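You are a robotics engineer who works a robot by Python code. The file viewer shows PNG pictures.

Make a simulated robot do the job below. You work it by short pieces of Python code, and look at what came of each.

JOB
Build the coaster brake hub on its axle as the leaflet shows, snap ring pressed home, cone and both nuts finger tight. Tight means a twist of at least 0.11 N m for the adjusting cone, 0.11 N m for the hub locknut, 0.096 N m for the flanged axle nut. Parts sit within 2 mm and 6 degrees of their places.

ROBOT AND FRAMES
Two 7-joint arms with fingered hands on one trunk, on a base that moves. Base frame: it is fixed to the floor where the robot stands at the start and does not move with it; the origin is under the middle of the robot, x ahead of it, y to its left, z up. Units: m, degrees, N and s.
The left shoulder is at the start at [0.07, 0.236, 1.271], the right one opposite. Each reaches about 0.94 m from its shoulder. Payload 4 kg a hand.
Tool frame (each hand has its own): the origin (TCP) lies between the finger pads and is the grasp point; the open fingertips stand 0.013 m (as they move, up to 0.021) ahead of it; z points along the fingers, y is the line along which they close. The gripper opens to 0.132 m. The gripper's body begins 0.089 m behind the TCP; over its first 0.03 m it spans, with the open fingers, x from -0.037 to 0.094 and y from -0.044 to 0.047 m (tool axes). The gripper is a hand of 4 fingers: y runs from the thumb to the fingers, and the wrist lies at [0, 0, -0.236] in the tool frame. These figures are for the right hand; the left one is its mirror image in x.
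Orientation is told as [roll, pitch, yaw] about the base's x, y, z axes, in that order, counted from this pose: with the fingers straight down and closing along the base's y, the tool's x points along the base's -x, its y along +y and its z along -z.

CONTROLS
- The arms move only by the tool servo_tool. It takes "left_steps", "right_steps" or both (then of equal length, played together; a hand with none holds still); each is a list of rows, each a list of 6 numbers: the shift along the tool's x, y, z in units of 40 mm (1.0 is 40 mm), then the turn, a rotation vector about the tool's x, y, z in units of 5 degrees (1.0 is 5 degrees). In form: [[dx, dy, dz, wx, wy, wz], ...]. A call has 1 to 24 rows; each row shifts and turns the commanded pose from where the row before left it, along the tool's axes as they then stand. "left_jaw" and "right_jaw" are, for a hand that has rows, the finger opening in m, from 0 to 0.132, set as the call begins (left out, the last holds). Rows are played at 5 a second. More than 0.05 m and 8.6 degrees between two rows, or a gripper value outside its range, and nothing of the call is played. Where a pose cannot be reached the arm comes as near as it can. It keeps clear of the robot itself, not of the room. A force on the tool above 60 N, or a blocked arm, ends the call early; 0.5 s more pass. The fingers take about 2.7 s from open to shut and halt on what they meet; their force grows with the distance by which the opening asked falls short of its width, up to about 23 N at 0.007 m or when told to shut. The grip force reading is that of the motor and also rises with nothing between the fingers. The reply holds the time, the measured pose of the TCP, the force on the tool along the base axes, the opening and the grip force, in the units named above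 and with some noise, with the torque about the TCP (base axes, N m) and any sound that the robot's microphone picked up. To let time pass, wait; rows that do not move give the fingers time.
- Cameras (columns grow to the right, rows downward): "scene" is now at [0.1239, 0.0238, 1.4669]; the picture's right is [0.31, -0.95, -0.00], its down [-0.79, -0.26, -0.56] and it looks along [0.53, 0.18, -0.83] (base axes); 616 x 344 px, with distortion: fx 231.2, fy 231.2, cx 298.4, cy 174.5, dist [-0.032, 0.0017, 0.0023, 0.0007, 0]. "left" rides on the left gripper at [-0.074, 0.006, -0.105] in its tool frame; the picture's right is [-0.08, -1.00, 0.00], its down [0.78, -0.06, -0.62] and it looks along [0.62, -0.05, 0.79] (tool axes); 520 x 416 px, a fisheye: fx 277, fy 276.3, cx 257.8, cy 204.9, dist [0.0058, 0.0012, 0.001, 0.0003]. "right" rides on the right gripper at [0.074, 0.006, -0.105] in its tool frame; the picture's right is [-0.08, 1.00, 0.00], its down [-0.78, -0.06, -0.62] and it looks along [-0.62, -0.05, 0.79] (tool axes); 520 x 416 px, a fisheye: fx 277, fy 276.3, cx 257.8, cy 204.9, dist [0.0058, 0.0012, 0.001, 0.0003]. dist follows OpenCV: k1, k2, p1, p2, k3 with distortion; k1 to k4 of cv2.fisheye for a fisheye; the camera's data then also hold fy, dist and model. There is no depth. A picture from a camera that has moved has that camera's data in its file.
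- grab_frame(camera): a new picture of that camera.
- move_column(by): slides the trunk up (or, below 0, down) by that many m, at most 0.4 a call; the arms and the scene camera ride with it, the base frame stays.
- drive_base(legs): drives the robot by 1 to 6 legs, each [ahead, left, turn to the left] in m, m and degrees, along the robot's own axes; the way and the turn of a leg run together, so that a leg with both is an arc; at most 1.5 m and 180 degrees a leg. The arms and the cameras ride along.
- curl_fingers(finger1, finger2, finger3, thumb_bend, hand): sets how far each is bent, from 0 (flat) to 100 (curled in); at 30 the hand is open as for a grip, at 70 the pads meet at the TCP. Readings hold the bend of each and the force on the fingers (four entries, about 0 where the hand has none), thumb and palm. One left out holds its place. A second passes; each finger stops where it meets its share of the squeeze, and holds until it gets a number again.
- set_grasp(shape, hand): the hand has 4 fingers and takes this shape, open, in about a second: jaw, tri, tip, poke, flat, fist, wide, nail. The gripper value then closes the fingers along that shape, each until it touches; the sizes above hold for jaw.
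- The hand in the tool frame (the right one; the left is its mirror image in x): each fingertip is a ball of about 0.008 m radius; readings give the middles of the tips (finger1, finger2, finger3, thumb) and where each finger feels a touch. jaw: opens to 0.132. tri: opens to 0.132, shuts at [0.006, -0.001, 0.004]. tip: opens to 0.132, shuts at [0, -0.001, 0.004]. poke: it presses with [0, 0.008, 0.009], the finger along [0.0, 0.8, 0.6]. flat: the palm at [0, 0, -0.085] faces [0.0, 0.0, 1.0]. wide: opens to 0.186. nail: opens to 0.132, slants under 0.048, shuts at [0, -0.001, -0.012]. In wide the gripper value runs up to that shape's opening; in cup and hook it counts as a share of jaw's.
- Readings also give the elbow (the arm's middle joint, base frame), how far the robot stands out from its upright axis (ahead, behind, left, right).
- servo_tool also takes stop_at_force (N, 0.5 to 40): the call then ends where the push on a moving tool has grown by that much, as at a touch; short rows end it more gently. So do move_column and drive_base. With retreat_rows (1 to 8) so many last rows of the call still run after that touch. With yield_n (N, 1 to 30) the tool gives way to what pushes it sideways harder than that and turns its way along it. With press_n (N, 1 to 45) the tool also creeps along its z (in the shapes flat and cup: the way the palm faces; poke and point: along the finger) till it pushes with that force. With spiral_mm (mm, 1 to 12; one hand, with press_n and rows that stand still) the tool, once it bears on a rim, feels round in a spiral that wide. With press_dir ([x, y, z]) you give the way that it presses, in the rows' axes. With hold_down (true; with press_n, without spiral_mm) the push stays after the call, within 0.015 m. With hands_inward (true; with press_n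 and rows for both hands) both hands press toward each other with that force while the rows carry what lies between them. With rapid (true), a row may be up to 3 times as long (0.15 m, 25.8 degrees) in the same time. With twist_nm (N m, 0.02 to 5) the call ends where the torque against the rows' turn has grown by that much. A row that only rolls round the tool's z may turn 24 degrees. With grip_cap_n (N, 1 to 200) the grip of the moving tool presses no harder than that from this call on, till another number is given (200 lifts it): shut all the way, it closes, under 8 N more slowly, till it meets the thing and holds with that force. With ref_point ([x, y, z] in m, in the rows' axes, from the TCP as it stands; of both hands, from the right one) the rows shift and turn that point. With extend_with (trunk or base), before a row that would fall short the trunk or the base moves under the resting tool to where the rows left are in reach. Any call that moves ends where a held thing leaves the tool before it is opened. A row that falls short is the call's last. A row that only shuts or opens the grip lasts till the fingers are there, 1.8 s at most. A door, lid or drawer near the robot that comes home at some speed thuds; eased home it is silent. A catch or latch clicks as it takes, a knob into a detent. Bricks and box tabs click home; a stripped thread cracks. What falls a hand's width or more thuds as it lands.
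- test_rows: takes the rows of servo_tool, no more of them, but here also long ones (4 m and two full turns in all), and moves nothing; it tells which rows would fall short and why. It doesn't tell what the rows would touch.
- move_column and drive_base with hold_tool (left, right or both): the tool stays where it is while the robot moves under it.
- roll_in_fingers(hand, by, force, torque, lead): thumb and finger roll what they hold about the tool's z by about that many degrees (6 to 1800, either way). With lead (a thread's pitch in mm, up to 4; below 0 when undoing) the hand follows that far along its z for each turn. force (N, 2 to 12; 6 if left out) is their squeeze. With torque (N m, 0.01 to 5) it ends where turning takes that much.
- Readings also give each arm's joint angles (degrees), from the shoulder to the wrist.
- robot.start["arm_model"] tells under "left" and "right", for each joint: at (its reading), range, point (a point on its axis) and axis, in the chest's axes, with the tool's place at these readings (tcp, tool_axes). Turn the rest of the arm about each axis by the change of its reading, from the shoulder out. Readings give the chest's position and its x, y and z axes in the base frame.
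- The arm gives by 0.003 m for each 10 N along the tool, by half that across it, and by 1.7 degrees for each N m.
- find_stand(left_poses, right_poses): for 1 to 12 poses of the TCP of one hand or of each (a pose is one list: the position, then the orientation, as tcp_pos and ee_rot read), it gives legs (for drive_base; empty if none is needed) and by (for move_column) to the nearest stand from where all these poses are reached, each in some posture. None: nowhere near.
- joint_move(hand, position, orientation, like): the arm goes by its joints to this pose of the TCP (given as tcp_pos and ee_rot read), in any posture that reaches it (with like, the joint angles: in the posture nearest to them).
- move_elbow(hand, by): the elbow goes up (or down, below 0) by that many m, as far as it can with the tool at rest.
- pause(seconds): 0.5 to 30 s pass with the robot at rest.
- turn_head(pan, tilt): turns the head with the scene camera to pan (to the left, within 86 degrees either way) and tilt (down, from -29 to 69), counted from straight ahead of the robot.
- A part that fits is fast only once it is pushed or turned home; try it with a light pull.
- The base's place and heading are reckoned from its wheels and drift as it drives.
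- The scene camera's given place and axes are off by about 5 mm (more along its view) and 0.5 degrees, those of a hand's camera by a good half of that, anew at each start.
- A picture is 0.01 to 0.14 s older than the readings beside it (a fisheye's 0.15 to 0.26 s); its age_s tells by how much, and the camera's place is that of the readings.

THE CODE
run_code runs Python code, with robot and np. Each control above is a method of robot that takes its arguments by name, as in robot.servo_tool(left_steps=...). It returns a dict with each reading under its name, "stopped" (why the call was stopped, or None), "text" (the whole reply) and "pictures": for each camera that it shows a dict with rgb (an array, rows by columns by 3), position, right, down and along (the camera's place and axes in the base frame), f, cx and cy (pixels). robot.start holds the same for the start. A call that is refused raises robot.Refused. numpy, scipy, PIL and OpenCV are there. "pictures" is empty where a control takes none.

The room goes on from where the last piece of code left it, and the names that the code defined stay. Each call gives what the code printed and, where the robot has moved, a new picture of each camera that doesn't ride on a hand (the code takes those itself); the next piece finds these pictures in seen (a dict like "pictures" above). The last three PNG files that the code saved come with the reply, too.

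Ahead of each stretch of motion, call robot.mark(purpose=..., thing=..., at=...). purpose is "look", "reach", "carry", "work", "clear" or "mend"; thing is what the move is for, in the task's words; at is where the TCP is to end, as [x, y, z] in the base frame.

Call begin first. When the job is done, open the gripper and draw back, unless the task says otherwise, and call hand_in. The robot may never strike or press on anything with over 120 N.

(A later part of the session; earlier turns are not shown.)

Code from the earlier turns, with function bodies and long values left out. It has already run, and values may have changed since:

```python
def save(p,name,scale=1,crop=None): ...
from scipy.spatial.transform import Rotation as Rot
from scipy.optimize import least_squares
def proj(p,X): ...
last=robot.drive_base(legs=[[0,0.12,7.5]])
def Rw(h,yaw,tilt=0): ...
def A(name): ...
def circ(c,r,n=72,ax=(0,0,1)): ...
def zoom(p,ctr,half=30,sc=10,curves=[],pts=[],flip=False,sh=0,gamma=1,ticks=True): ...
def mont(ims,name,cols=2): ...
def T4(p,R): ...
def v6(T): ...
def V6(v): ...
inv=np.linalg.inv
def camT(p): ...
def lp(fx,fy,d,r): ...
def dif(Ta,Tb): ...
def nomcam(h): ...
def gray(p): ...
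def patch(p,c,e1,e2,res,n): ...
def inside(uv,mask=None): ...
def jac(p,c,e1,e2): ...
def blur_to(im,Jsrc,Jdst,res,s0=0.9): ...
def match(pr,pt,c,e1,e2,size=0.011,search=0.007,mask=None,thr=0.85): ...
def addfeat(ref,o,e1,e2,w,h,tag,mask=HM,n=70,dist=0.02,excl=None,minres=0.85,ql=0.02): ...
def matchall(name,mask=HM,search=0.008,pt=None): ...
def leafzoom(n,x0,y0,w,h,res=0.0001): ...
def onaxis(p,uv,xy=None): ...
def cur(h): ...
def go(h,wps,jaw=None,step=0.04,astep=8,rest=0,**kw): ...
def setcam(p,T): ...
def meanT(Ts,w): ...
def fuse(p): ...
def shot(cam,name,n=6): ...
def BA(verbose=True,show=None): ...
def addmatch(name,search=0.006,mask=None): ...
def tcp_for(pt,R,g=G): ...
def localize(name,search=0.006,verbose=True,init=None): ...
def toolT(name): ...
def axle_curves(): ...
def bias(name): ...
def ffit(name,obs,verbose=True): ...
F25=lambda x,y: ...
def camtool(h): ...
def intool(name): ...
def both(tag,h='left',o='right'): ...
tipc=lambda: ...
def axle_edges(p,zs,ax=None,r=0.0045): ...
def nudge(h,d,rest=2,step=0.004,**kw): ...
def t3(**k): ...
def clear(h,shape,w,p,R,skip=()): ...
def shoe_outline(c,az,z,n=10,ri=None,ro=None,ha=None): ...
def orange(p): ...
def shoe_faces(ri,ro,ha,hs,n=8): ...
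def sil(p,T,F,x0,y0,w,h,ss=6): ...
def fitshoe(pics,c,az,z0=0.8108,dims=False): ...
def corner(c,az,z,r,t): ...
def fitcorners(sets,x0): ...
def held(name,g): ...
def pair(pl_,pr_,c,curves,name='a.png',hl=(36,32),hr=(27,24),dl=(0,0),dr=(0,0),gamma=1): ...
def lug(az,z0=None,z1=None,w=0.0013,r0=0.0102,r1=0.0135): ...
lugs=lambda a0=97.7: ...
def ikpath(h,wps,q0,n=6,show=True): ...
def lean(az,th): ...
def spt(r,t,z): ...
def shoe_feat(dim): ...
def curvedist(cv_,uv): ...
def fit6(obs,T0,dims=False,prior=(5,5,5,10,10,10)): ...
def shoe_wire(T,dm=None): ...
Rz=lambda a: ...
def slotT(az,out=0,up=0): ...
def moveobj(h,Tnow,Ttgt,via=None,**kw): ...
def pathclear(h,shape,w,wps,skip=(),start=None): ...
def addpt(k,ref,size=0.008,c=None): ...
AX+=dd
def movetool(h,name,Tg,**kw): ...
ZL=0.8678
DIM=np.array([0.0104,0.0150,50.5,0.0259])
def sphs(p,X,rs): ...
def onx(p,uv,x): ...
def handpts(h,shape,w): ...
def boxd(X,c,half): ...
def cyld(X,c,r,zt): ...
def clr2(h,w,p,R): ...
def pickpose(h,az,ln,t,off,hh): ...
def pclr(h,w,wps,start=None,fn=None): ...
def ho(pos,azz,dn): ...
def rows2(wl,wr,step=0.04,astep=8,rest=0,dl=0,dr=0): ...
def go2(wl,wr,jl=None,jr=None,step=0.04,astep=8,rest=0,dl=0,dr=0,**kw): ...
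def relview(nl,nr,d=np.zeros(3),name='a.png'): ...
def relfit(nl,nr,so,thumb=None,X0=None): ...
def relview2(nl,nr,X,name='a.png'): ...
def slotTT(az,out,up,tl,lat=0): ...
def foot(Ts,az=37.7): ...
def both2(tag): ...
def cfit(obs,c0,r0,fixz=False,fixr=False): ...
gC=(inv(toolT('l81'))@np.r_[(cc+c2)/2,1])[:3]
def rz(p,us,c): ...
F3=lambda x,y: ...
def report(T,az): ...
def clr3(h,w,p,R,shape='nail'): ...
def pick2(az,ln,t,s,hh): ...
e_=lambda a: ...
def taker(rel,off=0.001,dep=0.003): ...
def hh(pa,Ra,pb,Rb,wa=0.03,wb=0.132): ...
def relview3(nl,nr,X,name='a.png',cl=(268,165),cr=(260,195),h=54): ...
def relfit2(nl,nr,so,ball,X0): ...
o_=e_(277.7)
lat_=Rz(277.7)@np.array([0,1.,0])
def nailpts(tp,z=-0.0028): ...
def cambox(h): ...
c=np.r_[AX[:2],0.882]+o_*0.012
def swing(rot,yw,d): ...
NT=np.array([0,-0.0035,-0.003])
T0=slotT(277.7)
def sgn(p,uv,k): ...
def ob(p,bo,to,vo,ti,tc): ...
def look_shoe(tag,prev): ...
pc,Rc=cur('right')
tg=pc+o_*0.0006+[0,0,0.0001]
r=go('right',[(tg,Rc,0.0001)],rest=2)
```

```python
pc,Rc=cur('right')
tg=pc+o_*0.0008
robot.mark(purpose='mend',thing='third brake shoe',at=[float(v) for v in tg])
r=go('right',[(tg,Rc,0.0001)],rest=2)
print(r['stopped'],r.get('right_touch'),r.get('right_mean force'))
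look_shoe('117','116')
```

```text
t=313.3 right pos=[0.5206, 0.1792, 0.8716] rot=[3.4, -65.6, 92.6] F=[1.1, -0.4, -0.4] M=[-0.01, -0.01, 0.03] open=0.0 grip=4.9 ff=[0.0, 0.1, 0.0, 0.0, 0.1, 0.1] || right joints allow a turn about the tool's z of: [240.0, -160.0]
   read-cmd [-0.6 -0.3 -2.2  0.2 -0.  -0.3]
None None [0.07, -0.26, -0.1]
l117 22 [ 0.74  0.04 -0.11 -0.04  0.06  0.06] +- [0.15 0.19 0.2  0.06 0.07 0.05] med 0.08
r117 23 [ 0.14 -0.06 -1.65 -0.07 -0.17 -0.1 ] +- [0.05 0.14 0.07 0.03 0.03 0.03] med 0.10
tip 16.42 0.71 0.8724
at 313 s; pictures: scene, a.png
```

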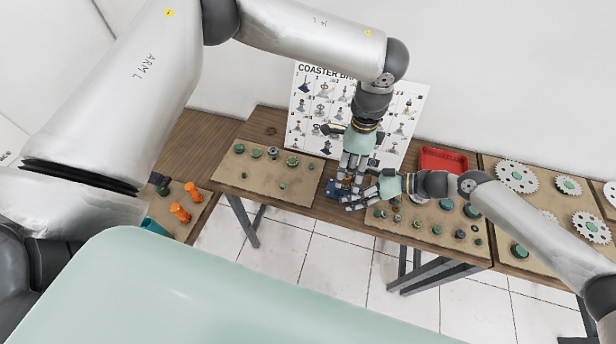

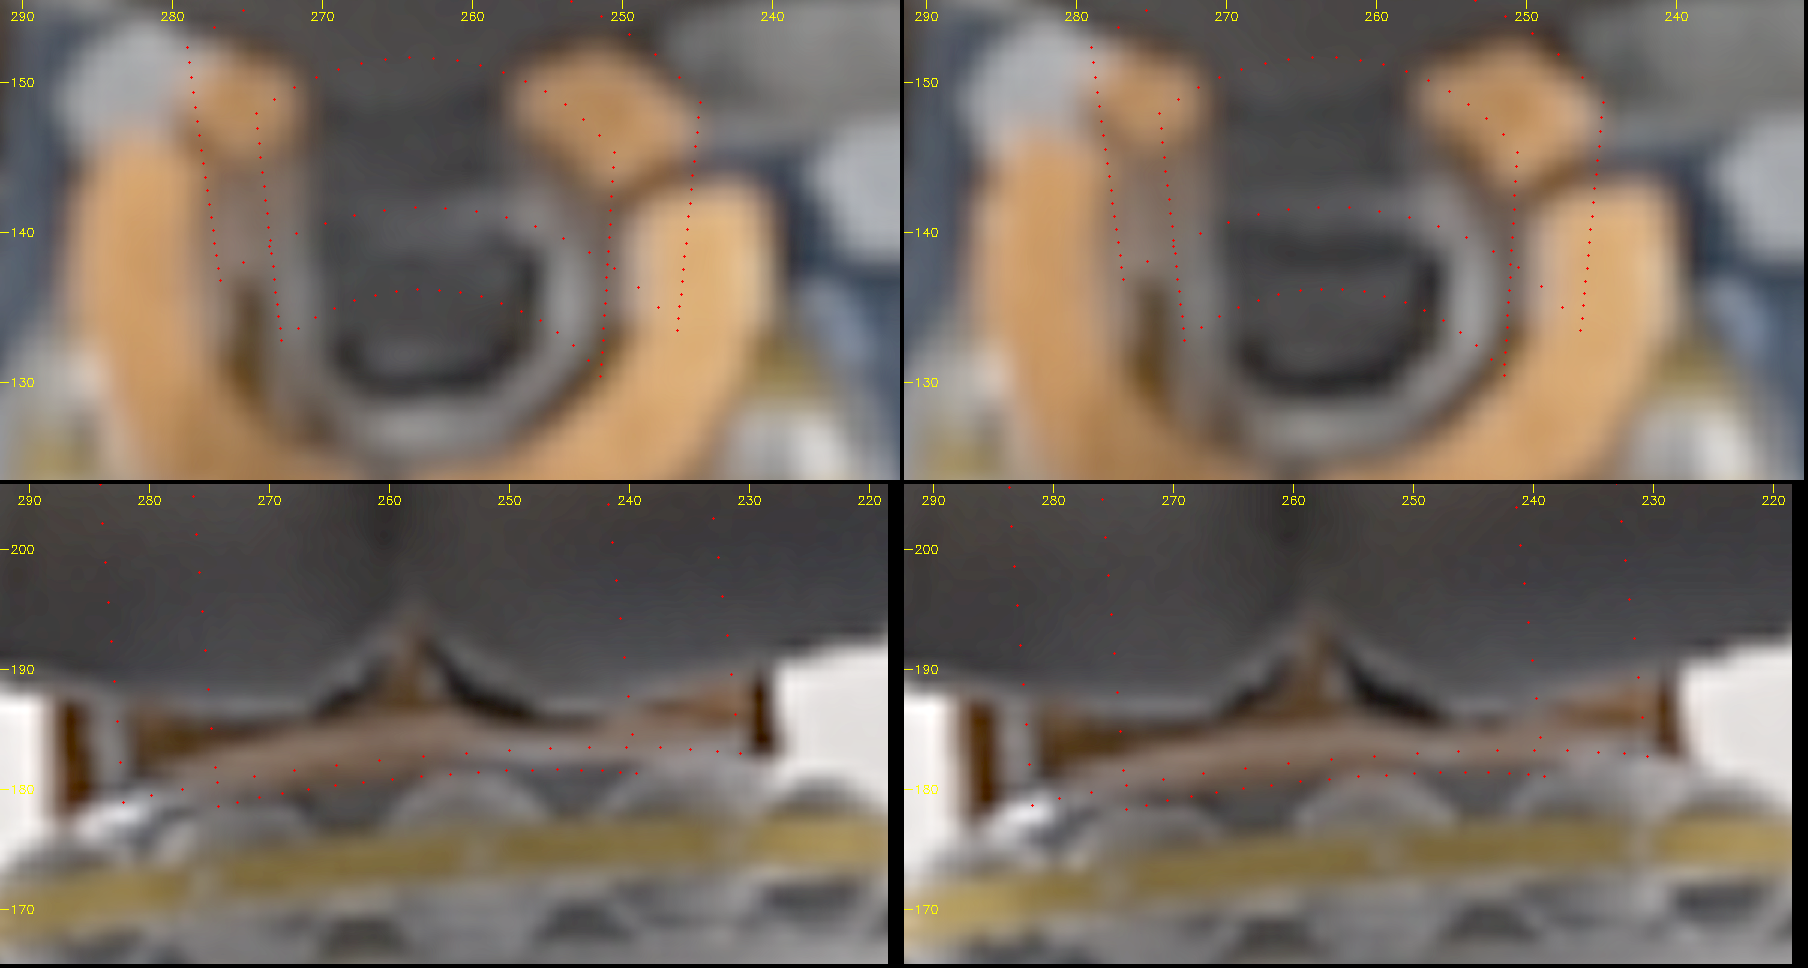

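```python
pc,Rc=cur('right')
tg=pc+o_*0.0007
robot.mark(purpose='mend',thing='third brake shoe',at=[float(v) for v in tg])
r=go('right',[(tg,Rc,0.0001)],rest=2)
print(r['stopped'],r.get('right_touch'),r.get('right_mean force'))
look_shoe('118','117')
```

```text
t=315.2 right pos=[0.5211, 0.1774, 0.8716] rot=[3.4, -65.6, 92.6] F=[0.5, -0.2, 0.2] M=[-0.03, 0.03, 0.02] open=0.0 grip=4.1 ff=[0.1, 0.0, 0.0, 0.1, 0.1, 0.0] || right joints allow a turn about the tool's z of: [240.0, -160.0]
   read-cmd [-0.2 -1.4 -2.2  0.2 -0.  -0.3]
None None [0.42, -0.11, 0.2]
l118 22 [ 0.76  0.1  -0.16 -0.05  0.05  0.05] +- [0.15 0.2  0.2  0.06 0.07 0.05] med 0.10
r118 23 [ 0.15 -0.23 -0.68 -0.07 -0.2  -0.16] +- [0.05 0.14 0.08 0.03 0.03 0.03] med 0.13
tip 17.78 0.73 0.8734
at 315 s; pictures: scene, a.png
```

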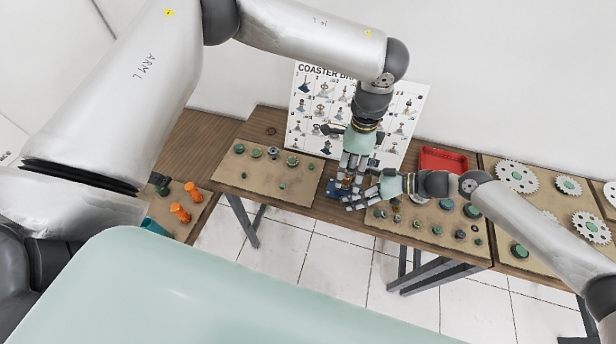

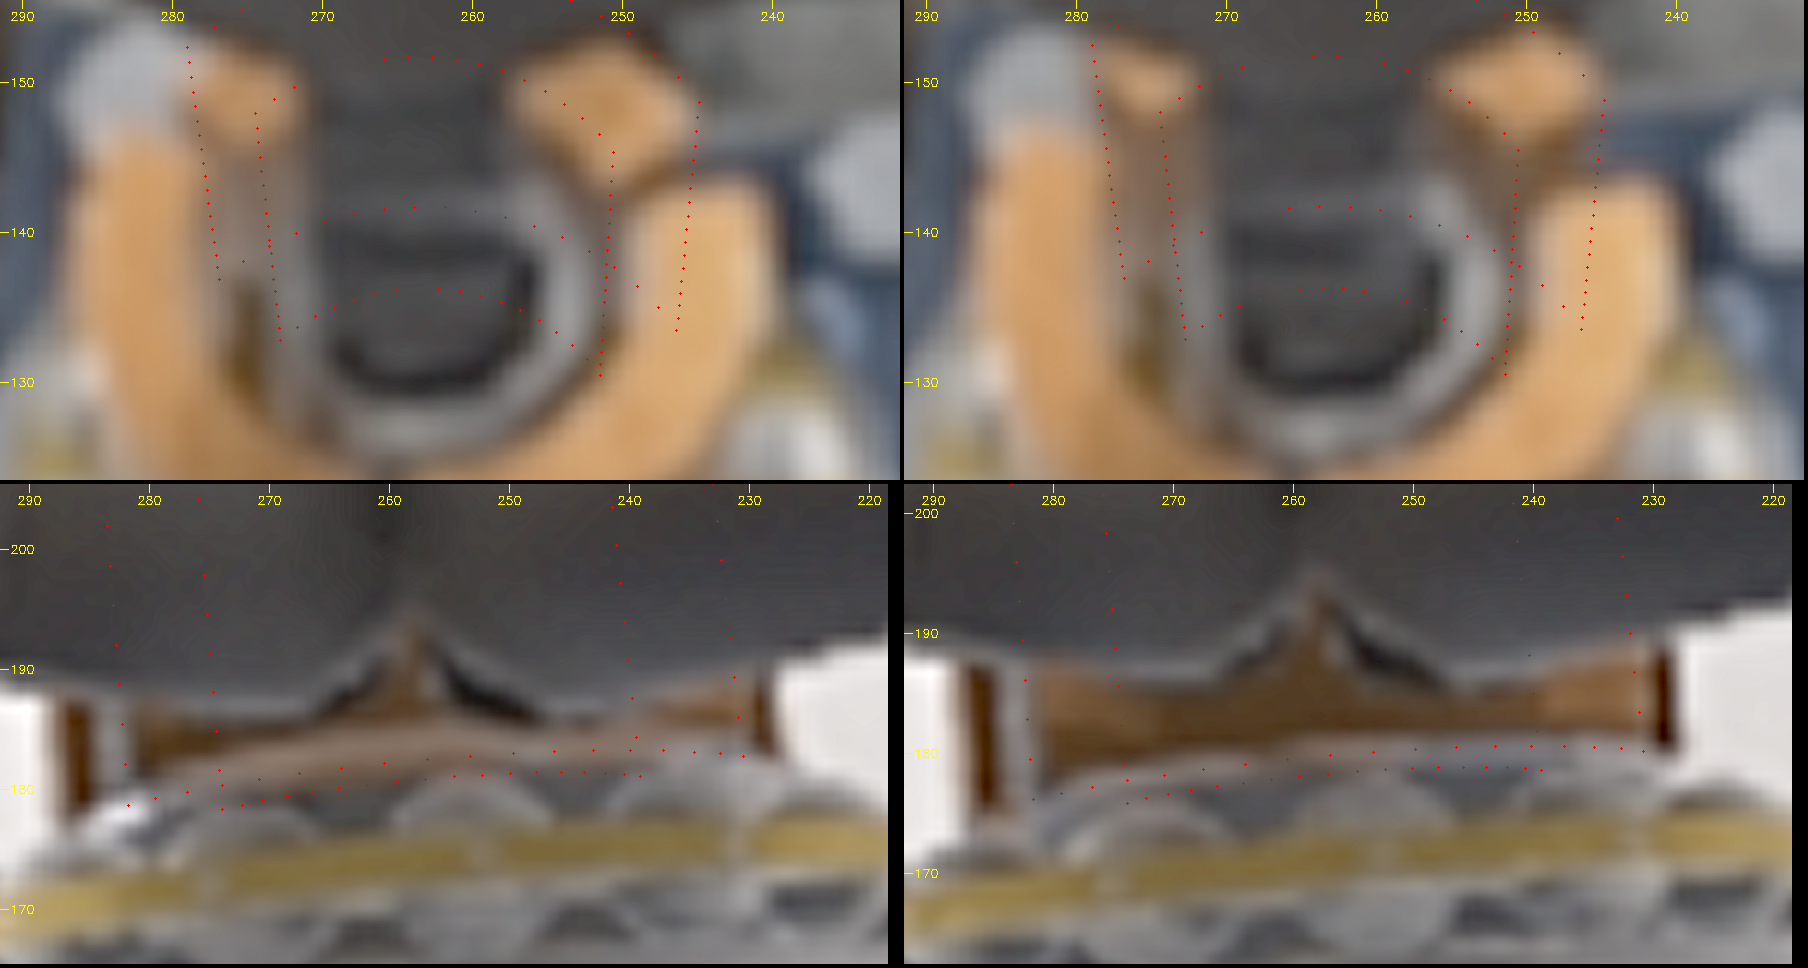

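```python
pc,Rc=cur('right')
tg=pc+o_*0.002+[0,0,0.0005]
robot.mark(purpose='clear',thing='third brake shoe',at=[float(v) for v in tg])
r=go('right',[(tg,Rc,0.00025)],rest=2)
print(r['stopped'],r.get('right_touch'),r.get('right_mean force'))
look_shoe('119','118')
```

```text
t=317.5 right pos=[0.5218, 0.1763, 0.8719] rot=[3.4, -65.6, 92.6] F=[-1.0, -0.2, -0.6] M=[-0.03, -0.02, 0.01] open=0.0 grip=4.9 ff=[0.1, 0.0, 0.0, 0.1, 0.1, 0.1] || right joints allow a turn about the tool's z of: [240.0, -160.0]
   read-cmd [ 0.2 -0.6 -2.4  0.2 -0.  -0.3]
None None [-0.45, 0.23, 0.01]
l119 22 [ 0.76  0.08 -0.12 -0.05  0.06  0.05] +- [0.15 0.2  0.2  0.06 0.07 0.05] med 0.09
r119 22 [-0.31  0.32 -1.01 -0.07 -0.18 -0.11] +- [0.05 0.14 0.08 0.04 0.03 0.04] med 0.13
tip 18.67 0.52 0.8735
at 318 s; pictures: scene, a.png
```

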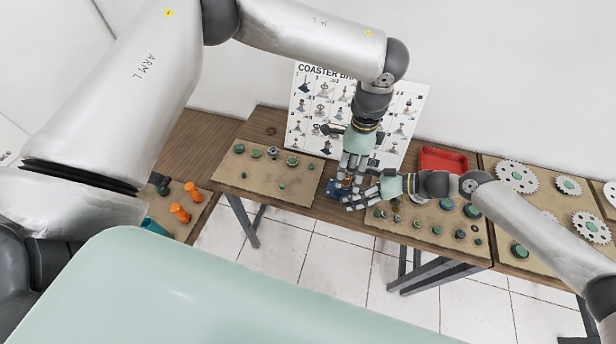

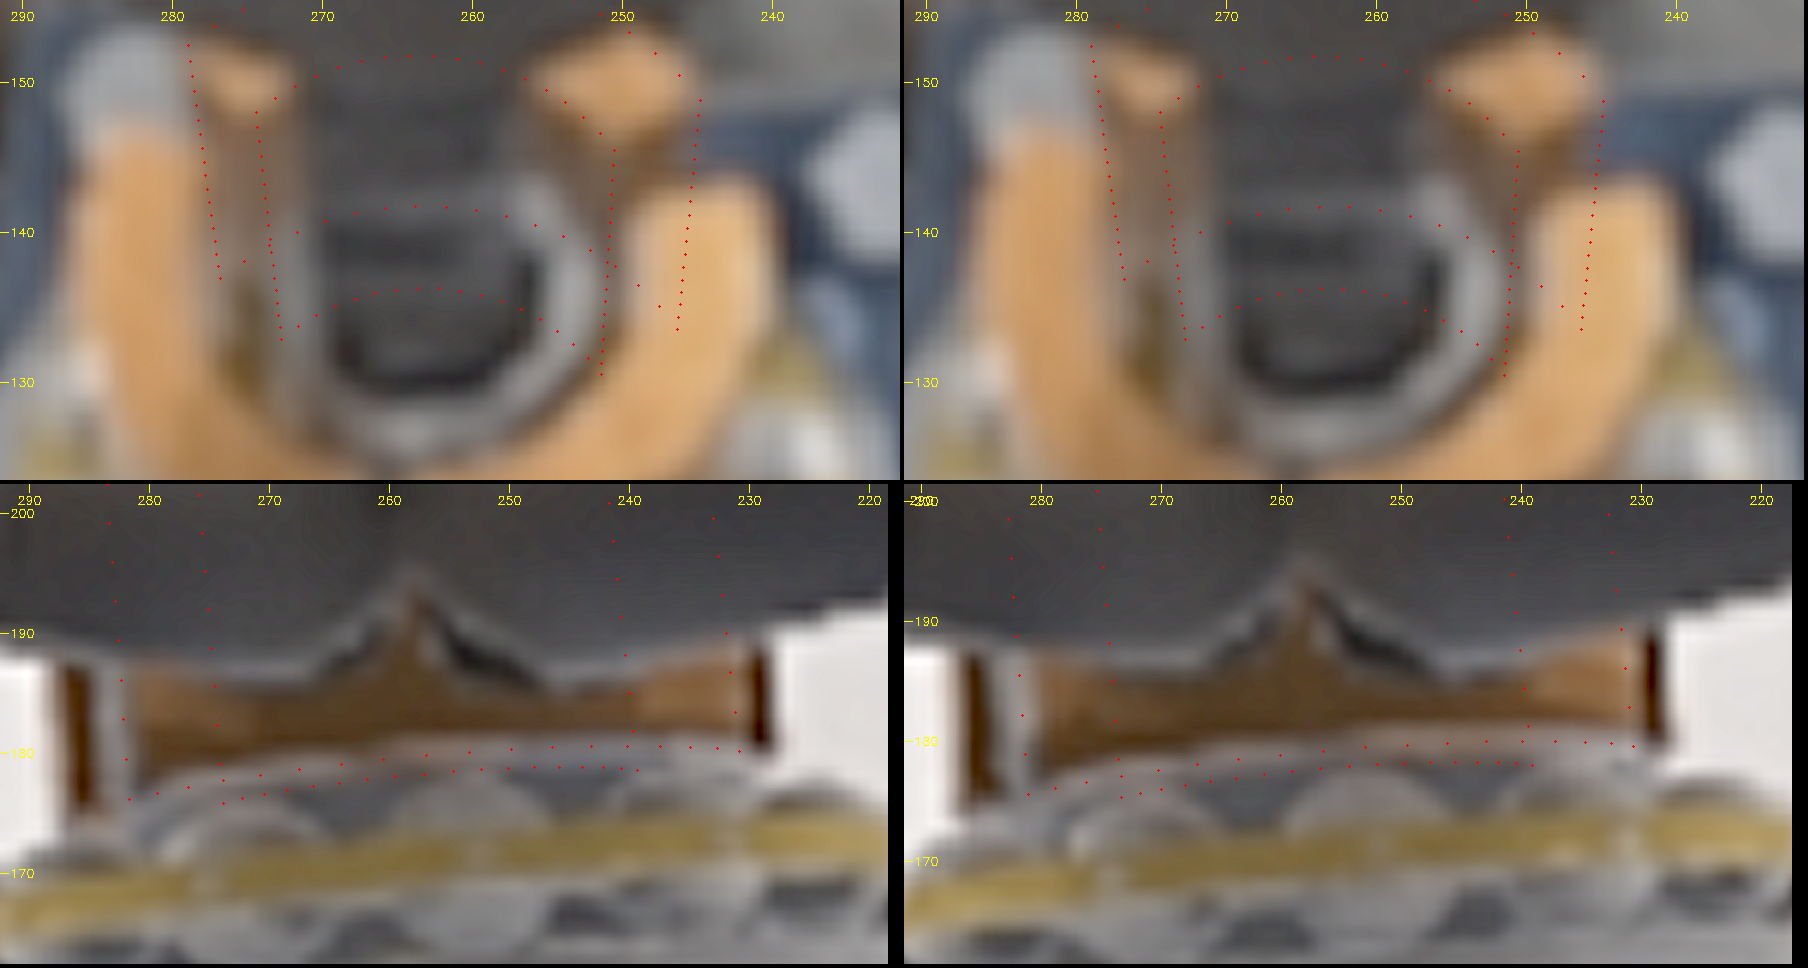

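```python
pc,Rc=cur('right'); bs=bias('r119')
Ro=Rw('right',90,24); po=np.array([0.534,0.074,0.927])
w=[(pc+o_*0.008+[0,0,0.003],Rc,0.004),(pc+o_*0.03+[0,0,0.025],Rw('right',90,52),0.015),(pc+o_*0.06+[0.002,0,0.048],Rw('right',90,38),0.025),(po,Ro,0.025)]
pclr('right',0.0,[(x[0]+bs,x[1]) for x in w],start=(pc+bs,Rc),fn=clr3)
print([hh(*cur('left'),x[0],x[1],0.03,0.0) for x in w])
print(ikpath('right',[(pc,Rc)]+[x[:2] for x in w],last['right_joint angles'])[1])
```

```text
{'arm': 21.8, 'mat': 18.6, 'block': 18.4, 'axle': 1.5, 'sprocket': 6.9, 'pegS': 23.8, 'swash': 14.1, 'nut': 14.4, 'fnut': 15.2}
{'axle': 9.9, 'sprocket': 14.5, 'shell': 24.9, 'swash': 23.1, 'nut': 21.3, 'fnut': 17.8}
{}
{}
[42.8, 26.5, 27.4, 63.0]
   [0.523 0.169 0.877] [ 59.  45. -87.  89. -27.  29. -44.] 0.0 55 [ 0.35 -0.3   1.13]
   [0.526 0.147 0.899] [ 73.  47. -95.  96. -35.  22. -39.] 0.0 48 [ 0.37 -0.3   1.19]
   [0.532 0.117 0.922] [  88.   45. -104.  101.  -43.   17.  -32.] 0.0 41 [ 0.39 -0.29  1.25]
   [0.534 0.074 0.927] [  99.   42. -112.  103.  -51.   15.  -27.] 0.0 33 [ 0.4  -0.28  1.3 ]
0.0011546050046813113
at 318 s; pictures: none, as the robot has not moved
```

```python
robot.mark(purpose='clear',thing='third brake shoe',at=[float(v) for v in po])
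r=go('right',w[:2],astep=6)
r=go('right',w[2:],jaw=0.1,astep=7,rest=2)
a,b=both2('120')
cw=[shoe_wire(slotT(az)) for az in (277.7,37.7,157.7)]
mont([zoom(b,proj(b,c),(30,30),15,[],flip=True,sh=0.7,gamma=0.7),zoom(b,proj(b,c),(30,30),15,cw,flip=True,sh=0.7,gamma=0.7)],'a.png')
save(b['rgb'][::-1,::-1],'b.png',2)
```

```text
t=319.2 right pos=[0.5257, 0.1465, 0.8982] rot=[-0.2, -52.0, 97.6] F=[-0.6, -0.2, 0.0] M=[0.06, 0.0, 0.02] open=0.0 grip=4.5 ff=[0.1, 0.0, 0.1, 0.0, 0.0, 0.0] || right joints allow a turn about the tool's z of: [230.0, -150.0]
   read-cmd [ 0.1 -0.6 -1.1  0.  -0.1 -0.3]
t=320.6 right pos=[0.5343, 0.0748, 0.9265] rot=[0.1, -24.0, 97.5] F=[1.0, -0.4, 0.1] M=[0.02, 0.0, 0.03] open=0.0996 grip=0.0 ff=[0.0, 0.1, 0.0, 0.1, 0.1, 0.1] || right joints allow a turn about the tool's z of: [210.0, -140.0]
   read-cmd [ 0.3  0.8 -0.5 -0.   0.1 -0.2]
l120 22 [ 0.72  0.39 -0.4  -0.07  0.04  0.04] +- [0.15 0.2  0.21 0.06 0.07 0.05] med 0.10
r120 23 [-0.77  0.81 -1.19 -0.04 -0.12  0.04] +- [0.14 0.13 0.17 0.04 0.04 0.04] med 0.04
at 321 s; pictures: scene, a.png, b.png
```

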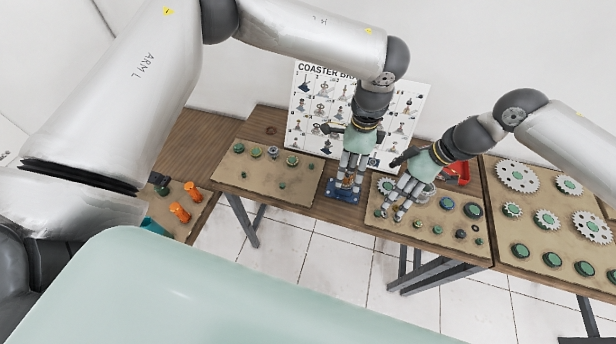

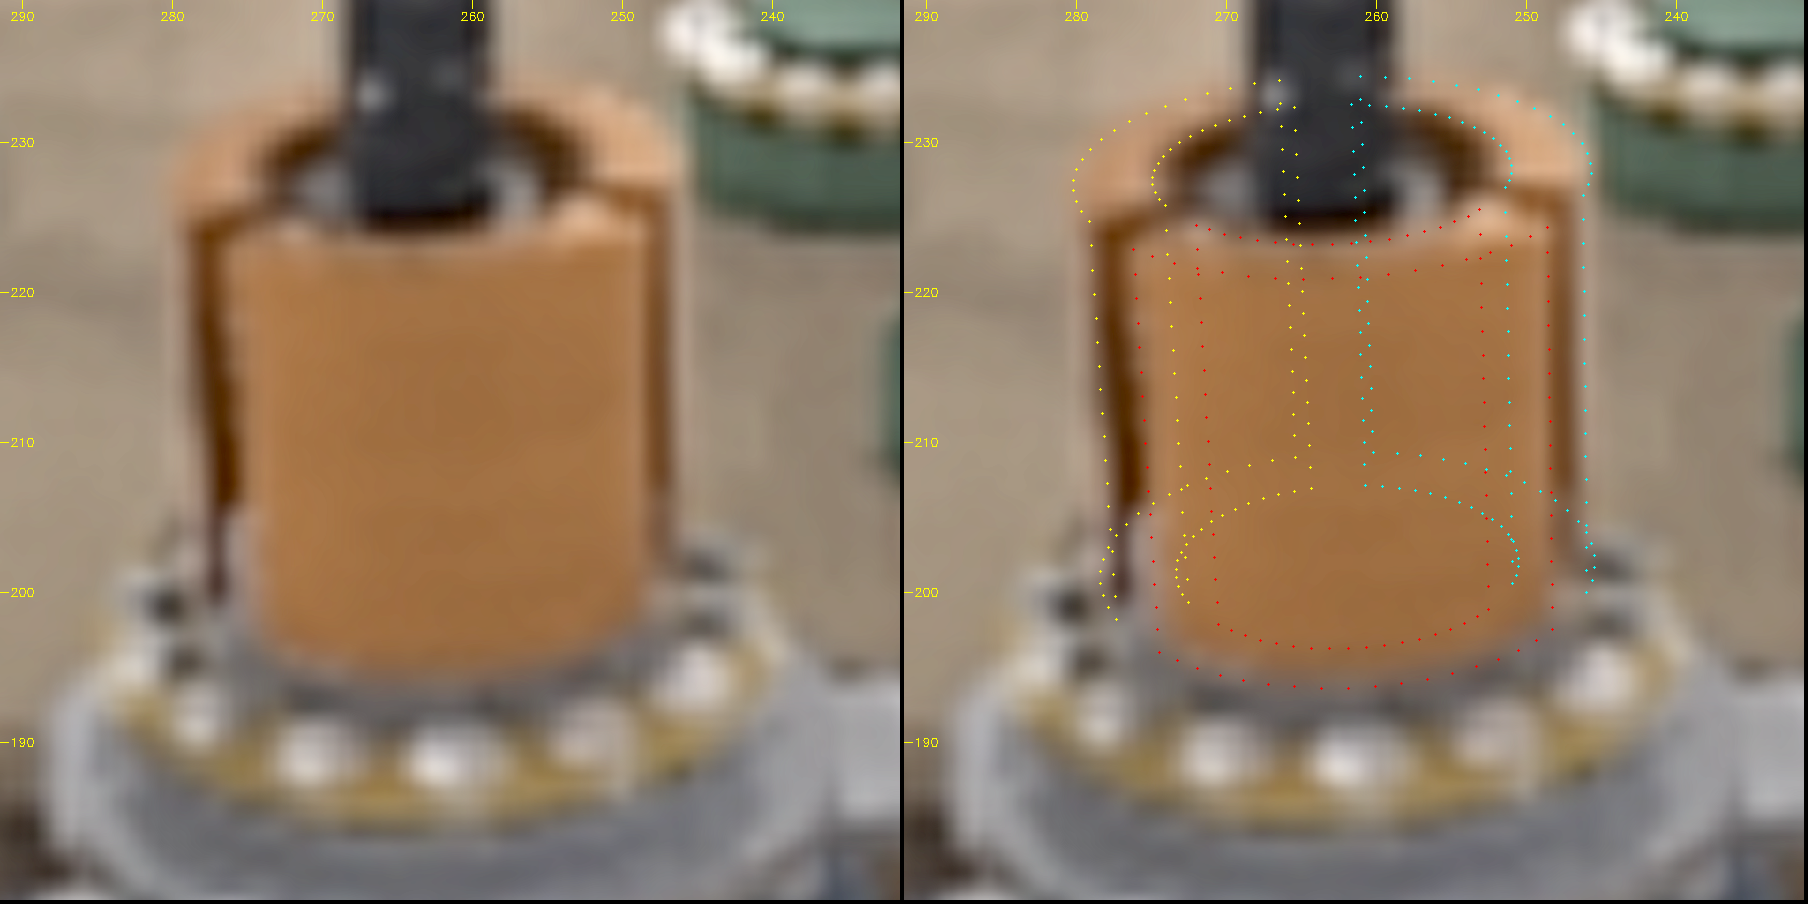

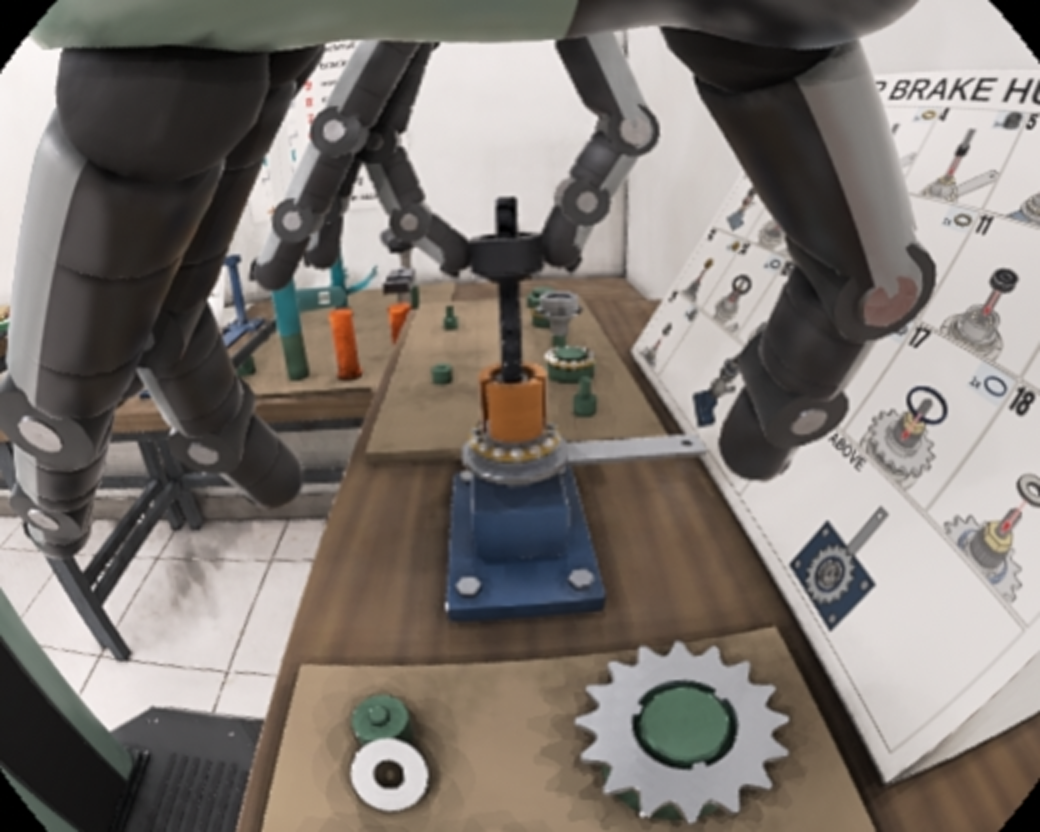

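```python
cc=held('l120',gC); print(cc,(cc[:2]-AX[:2])*1000)
cv_=[circ(np.r_[AX[:2],cc[2]],0.0145),circ(np.r_[AX[:2],cc[2]-0.0135],0.0145),circ(np.r_[AX[:2],cc[2]-0.0165],0.009)]
mont([zoom(a,proj(a,cc)+[0,-8],(40,40),11,cv_,flip=True,sh=0.7,gamma=0.6),zoom(b,proj(b,cc)+[0,-6],(30,30),15,cv_,flip=True,sh=0.7,gamma=0.6)],'a.png')
```

```text
[0.5216 0.1944 0.9547] [-0.588   1.4913]
at 321 s; pictures: a.png
```

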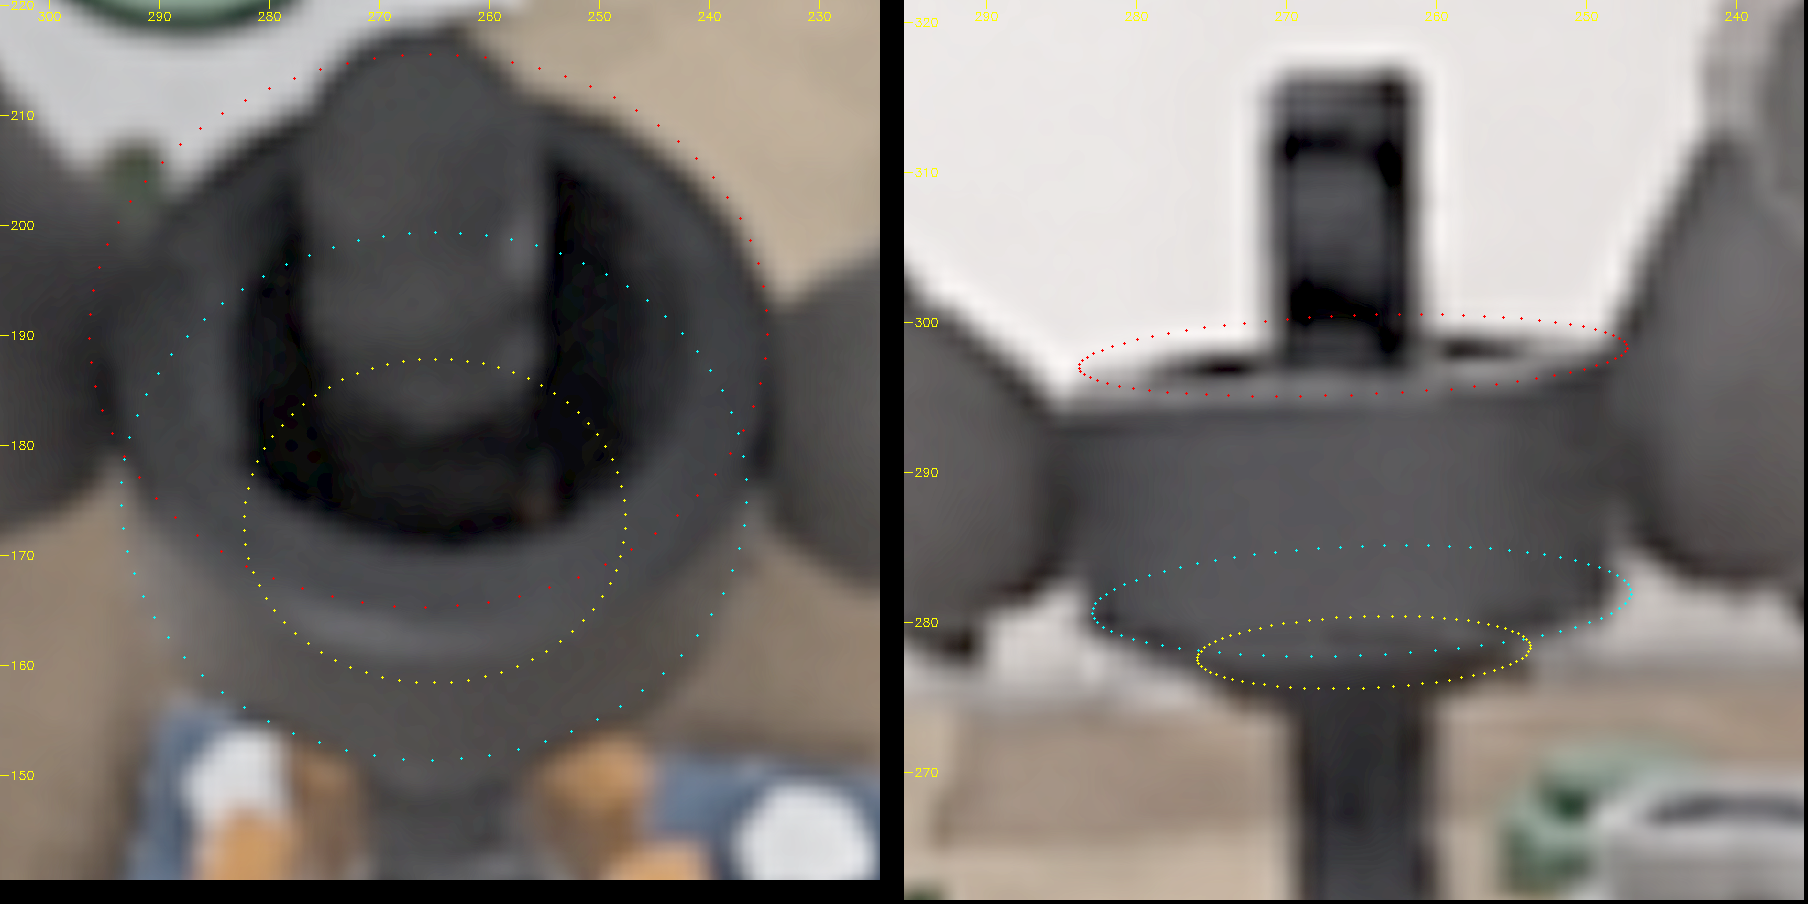

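```python
def axfit(obs,c0,prof,tp=5.,free=()):
    """obs: list of (p,key,[uv]); prof: key->(r,dz) circles on a common axis; returns centre, axis"""
    def mk(x):
        Rr=Rot.from_rotvec(np.radians([x[3],x[4],0])).as_matrix(); ax=Rr[:,2]; cc=np.array(c0)+x[:3]*1e-3; pr={k:list(v) for k,v in prof.items()}
        for i,(k,j) in enumerate(free): pr[k][j]+=x[5+i]*1e-3
        return cc,ax,pr
    def f(x):
        cc,ax,pr=mk(x); o=[]
        for p,k,us in obs:
            cv_=proj(p,circ(cc+ax*pr[k][1],pr[k][0],240,ax)); o+=[curvedist(cv_,np.array(u,float))/.4 for u in us]
        return np.r_[o,x[:3]/10,x[3:5]/tp,x[5:]/2]
    s=least_squares(f,np.zeros(5+len(free)),loss='soft_l1',diff_step=None); n=5+len(free)
    print('axfit',s.x.round(2),'rms',(s.fun[:-n].std()*.4).round(2),'sd',np.sqrt(np.diag(inv(s.jac.T@s.jac))).round(2)); return mk(s.x)
pf={'t':(0.0145,0),'b':(0.0145,-0.0135),'bo':(0.009,-0.0165),'i':(0.0088,0)}
cC,axC,pf2=axfit([(a,'t',[(265,161.3),(280,165),(294.5,188),(288,201.5),(280,208.5),(250,209.5),(240,201),(235.3,190)]),(a,'b',[(250,153.5),(240,165),(280,154),(288,164)]),
 (a,'i',[(265,171),(278,175.5),(283,187),(252,174)]),
 (b,'t',[(283,294),(270,294.5),(258,295.6),(275,298),(255,299.3)]),(b,'b',[(283.3,281),(266,278),(248.5,282.5)]),(b,'bo',[(266,274.3),(274,275.8),(257,276.3)])],np.r_[AX[:2],cc[2]],pf,free=[('t',0),('i',0),('b',0),('b',1),('bo',1)])
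print((cC[:2]-AX[:2])*1000,cC[2],axC,pf2, ((cC-axC*0.0165)[:2]-AX[:2])*1000)
cv_=[circ(cC+axC*z,r_,72,axC) for r_,z in pf2.values()]
mont([zoom(a,proj(a,cc)+[0,-8],(40,40),11,cv_,flip=True,sh=0.7,gamma=0.6),zoom(b,proj(b,cc)+[0,-6],(30,30),15,cv_,flip=True,sh=0.7,gamma=0.6)],'a.png')
print(axle_edges(b,np.linspace(0.905,0.93,8)),axle_edges(b,np.linspace(0.96,0.967,4)))
```

```text
axfit [-1.06  1.37 -1.1  -1.47 -2.45 -0.38  0.37 -0.85  0.61  0.08] rms 0.51 sd [0.14 0.15 0.15 0.72 0.83 0.12 0.18 0.19 0.38 0.34]
[-1.0585  1.3731] 0.9535829250491388 [-0.0427  0.0257  0.9988] {'t': [np.float64(0.014124766381750547), 0], 'b': [np.float64(0.013646765185644791), np.float64(-0.012891403503416356)], 'bo': [0.009, np.float64(-0.01641523634370496)], 'i': [np.float64(0.00916607146315317), 0]} [-0.3532  0.9497]
(array([-0.9952, -0.0977,  0.    ]), array([0.1858, 4.3005]), array([0.1025, 0.1005])) (array([-0.9952, -0.0977,  0.    ]), array([0.2939, 4.1763]), array([0.1132, 0.0549]))
at 321 s; pictures: a.png
```

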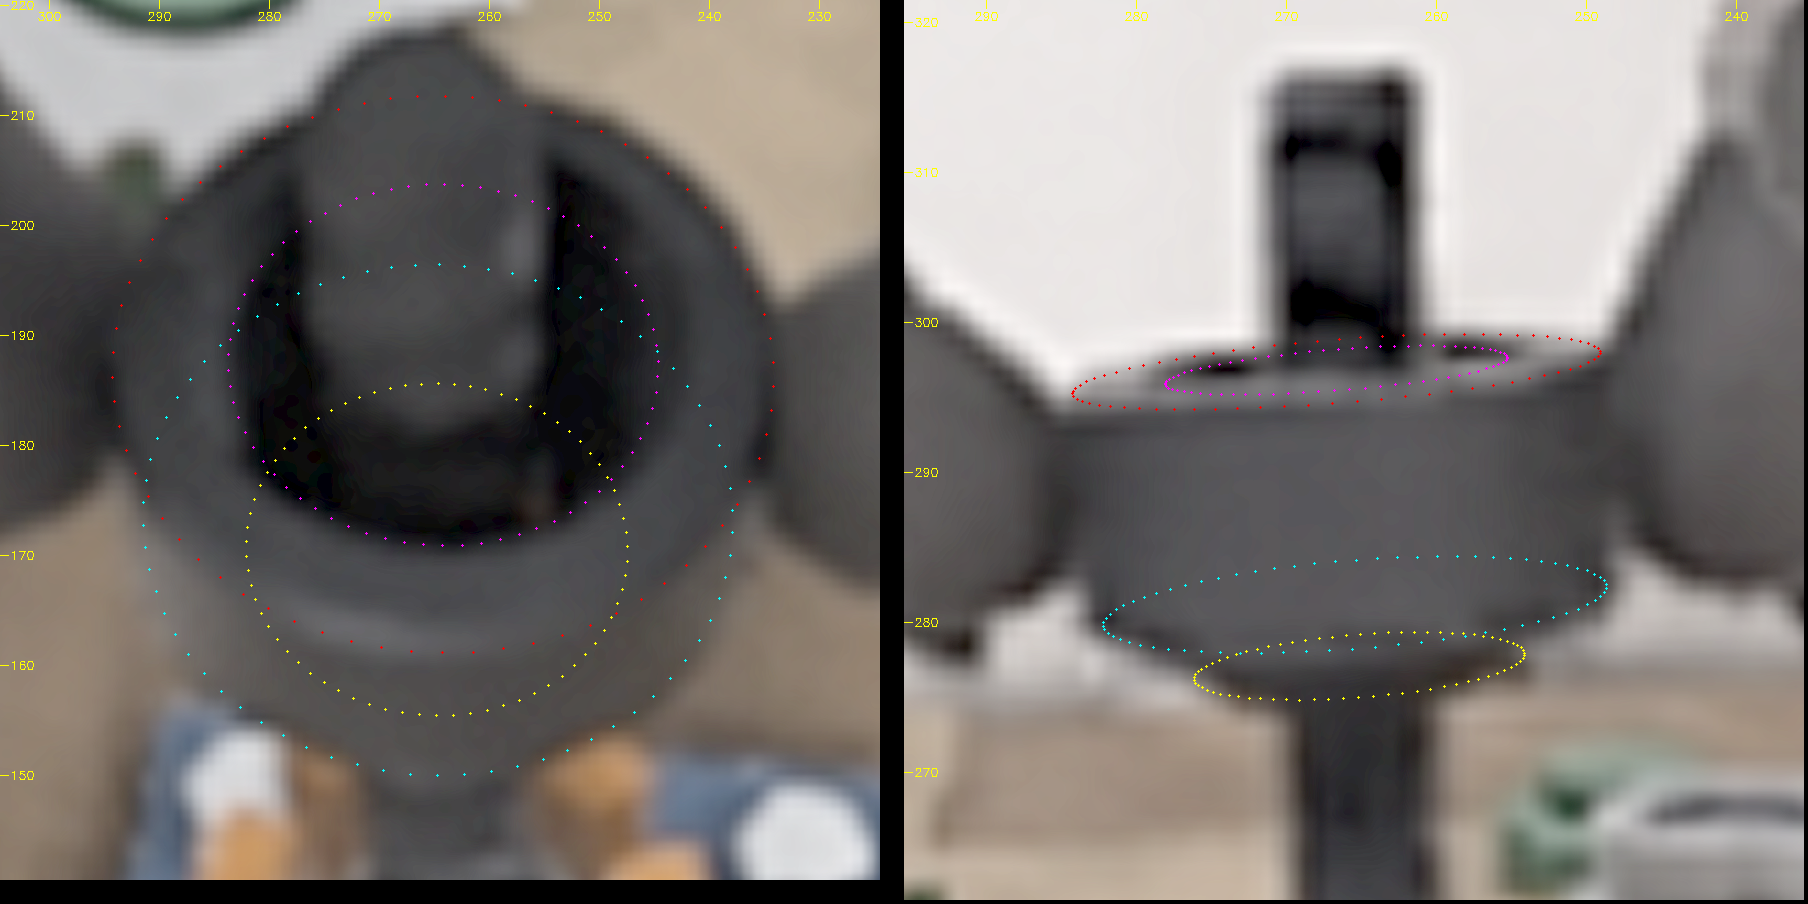

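```python
gC=(inv(toolT('l120'))@np.r_[cC,1])[:3]; print(gC)
pc,Rc=cur('left')
Dr=Rot.from_rotvec(np.radians([1.0,1.6,0])).as_matrix()
Rn=Dr@Rc
d=np.r_[AX[:2]+[-0.0002,0],0.9135]-cC
pn=pc+Rc@gC+d-Rn@gC
robot.mark(purpose='carry',thing='clutch cone',at=[float(v) for v in pn-[0,0,0.005]])
r=go('left',[(pn+[0,0,0.03],Rn,0.005),(pn,Rn,0.006)],rest=2)
a,b=both('121')
cc=held('l121',gC); print(cc,(cc[:2]-AX[:2])*1000)
cv_=[circ(np.r_[AX[:2],cc[2]],0.0142),circ(np.r_[AX[:2],cc[2]-0.013],0.0142),circ(np.r_[AX[:2],cc[2]-0.0165],0.009),circ(np.r_[AX[:2],0.8938],0.0148)]
mont([zoom(a,proj(a,cc)+[0,-14],(44,44),10,cv_,flip=True,sh=0.7,gamma=0.6),zoom(b,proj(b,cc)+[0,-12],(30,30),15,cv_,flip=True,sh=0.7,gamma=0.6)],'a.png')
```

```text
[-0.0015 -0.0004 -0.0008]
t=322.7 left pos=[0.522, 0.1901, 0.9131] rot=[1.2, -1.2, 100.0] F=[2.2, 1.3, 0.8] M=[0.04, -0.06, 0.01] open=0.0264 grip=7.5 ff=[0.0, 5.5, 0.1, 0.1, 8.1, 0.1] || left joints allow a turn about the tool's z of: [180.0, -180.0]
   read-cmd [ 1.5 -1.3  0.2 -0.  -0.2  0.3]
l121 16 [ 0.21  0.12  0.81 -0.15 -0.1   0.11] +- [0.13 0.17 0.21 0.06 0.08 0.05] med 0.08
r121 23 [-0.32  0.59 -0.68 -0.01 -0.03  0.05] +- [0.14 0.13 0.17 0.04 0.04 0.04] med 0.05
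[0.5214 0.1924 0.9149] [-0.8148 -0.5166]
at 323 s; pictures: scene, a.png
```

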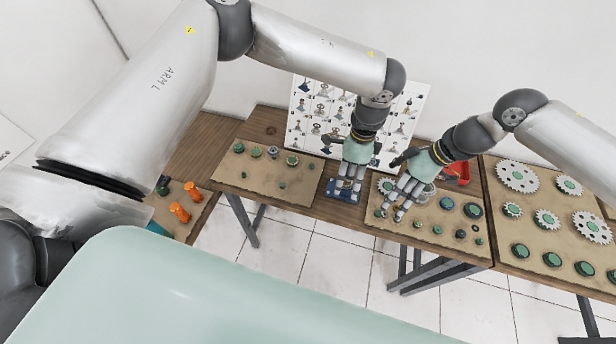

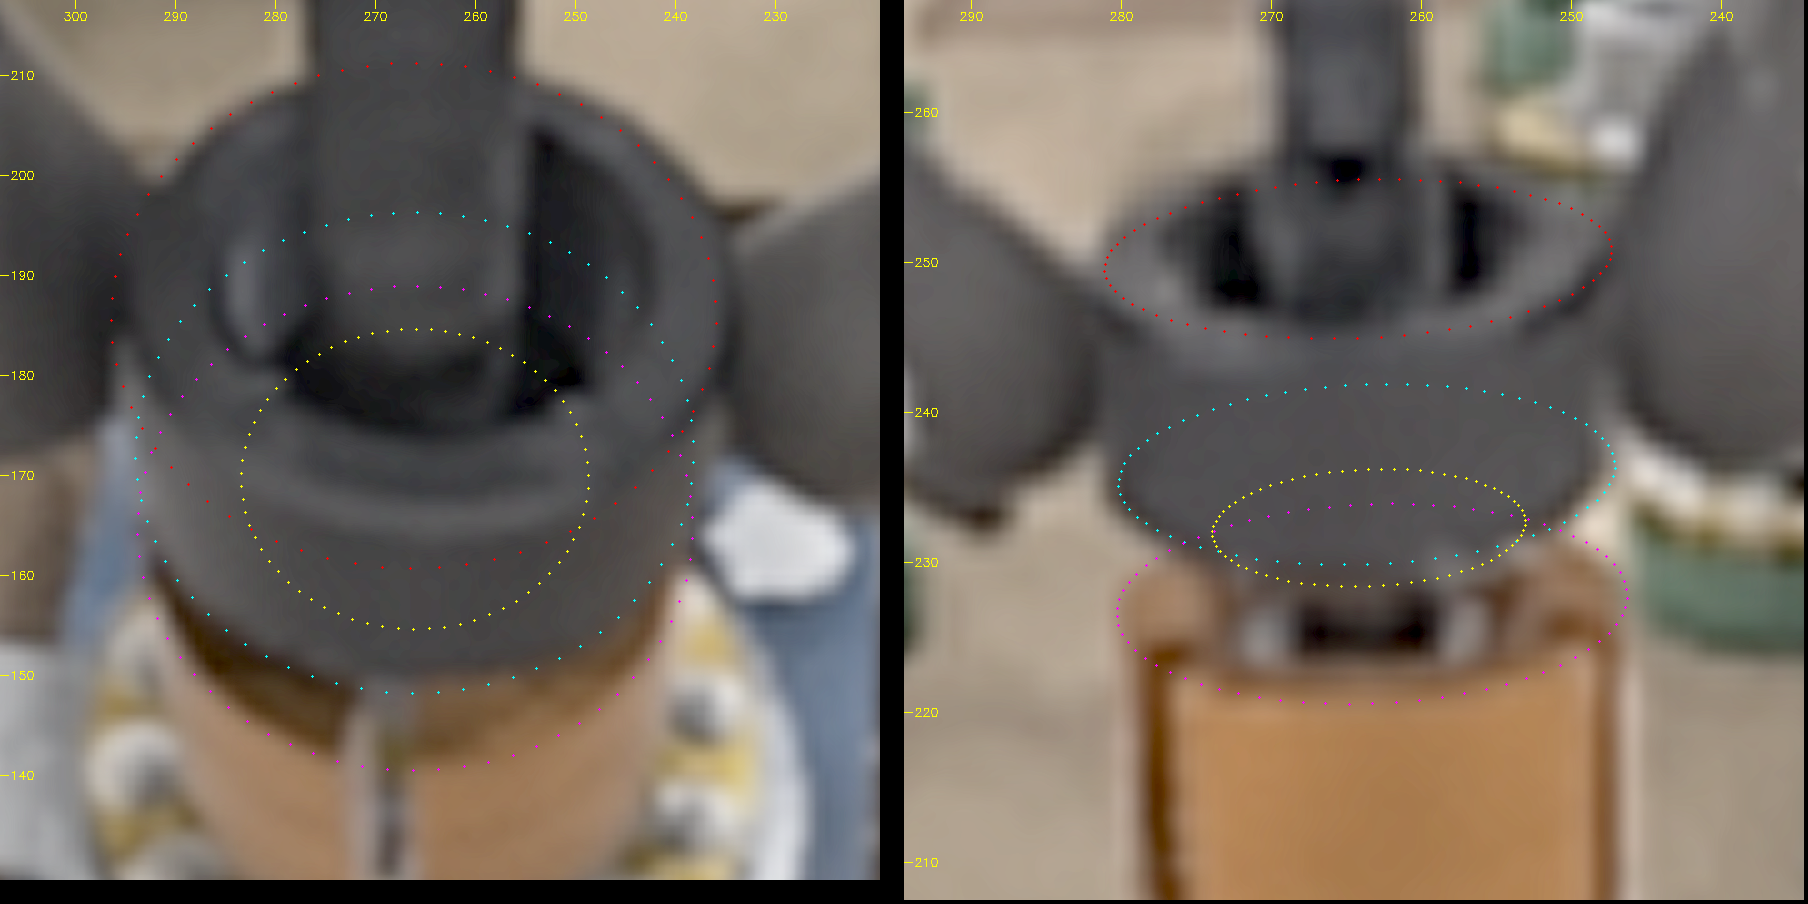

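```python
pc,Rc=cur('left')
p1=pc+[0.0007,0.0009,-0.002]; p2=pc+[0.0007,0.0009,-0.0062]
robot.mark(purpose='carry',thing='clutch cone',at=[float(v) for v in p2])
r=go('left',[(p1,Rc,0.001),(p2,Rc,0.001)],rest=2,stop_at_force=4)
a,b=both('122')
cc=held('l122',gC); print(cc,(cc[:2]-AX[:2])*1000)
cv_=[circ(np.r_[AX[:2],0.9087],0.0142),circ(np.r_[AX[:2],0.9087-0.013],0.0142),circ(np.r_[AX[:2],0.8938],0.0148)]
mont([zoom(a,proj(a,cc)+[0,-14],(44,44),10,cv_,flip=True,sh=0.7,gamma=0.6),zoom(b,proj(b,cc)+[0,-12],(30,30),15,cv_,flip=True,sh=0.7,gamma=0.6)],'a.png')
```

```text
t=324.9 left pos=[0.5214, 0.1923, 0.9081] rot=[1.3, -1.0, 99.9] F=[0.9, 1.5, 1.8] M=[0.04, -0.02, 0.0] open=0.0264 grip=7.3 ff=[0.0, 6.5, 0.0, 0.1, 7.3, 0.1] || left joints allow a turn about the tool's z of: [180.0, -180.0]
   read-cmd [ 0.2 -0.   1.4 -0.2 -0.2  0.2]
l122 14 [ 0.22 -0.5   0.76 -0.14 -0.13  0.06] +- [0.14 0.17 0.26 0.07 0.09 0.05] med 0.08
r122 23 [-0.53  0.54 -0.51 -0.01 -0.04  0.05] +- [0.14 0.13 0.17 0.04 0.04 0.04] med 0.05
[0.5216 0.1932 0.909 ] [-0.6001  0.2682]
at 325 s; pictures: scene, a.png
```

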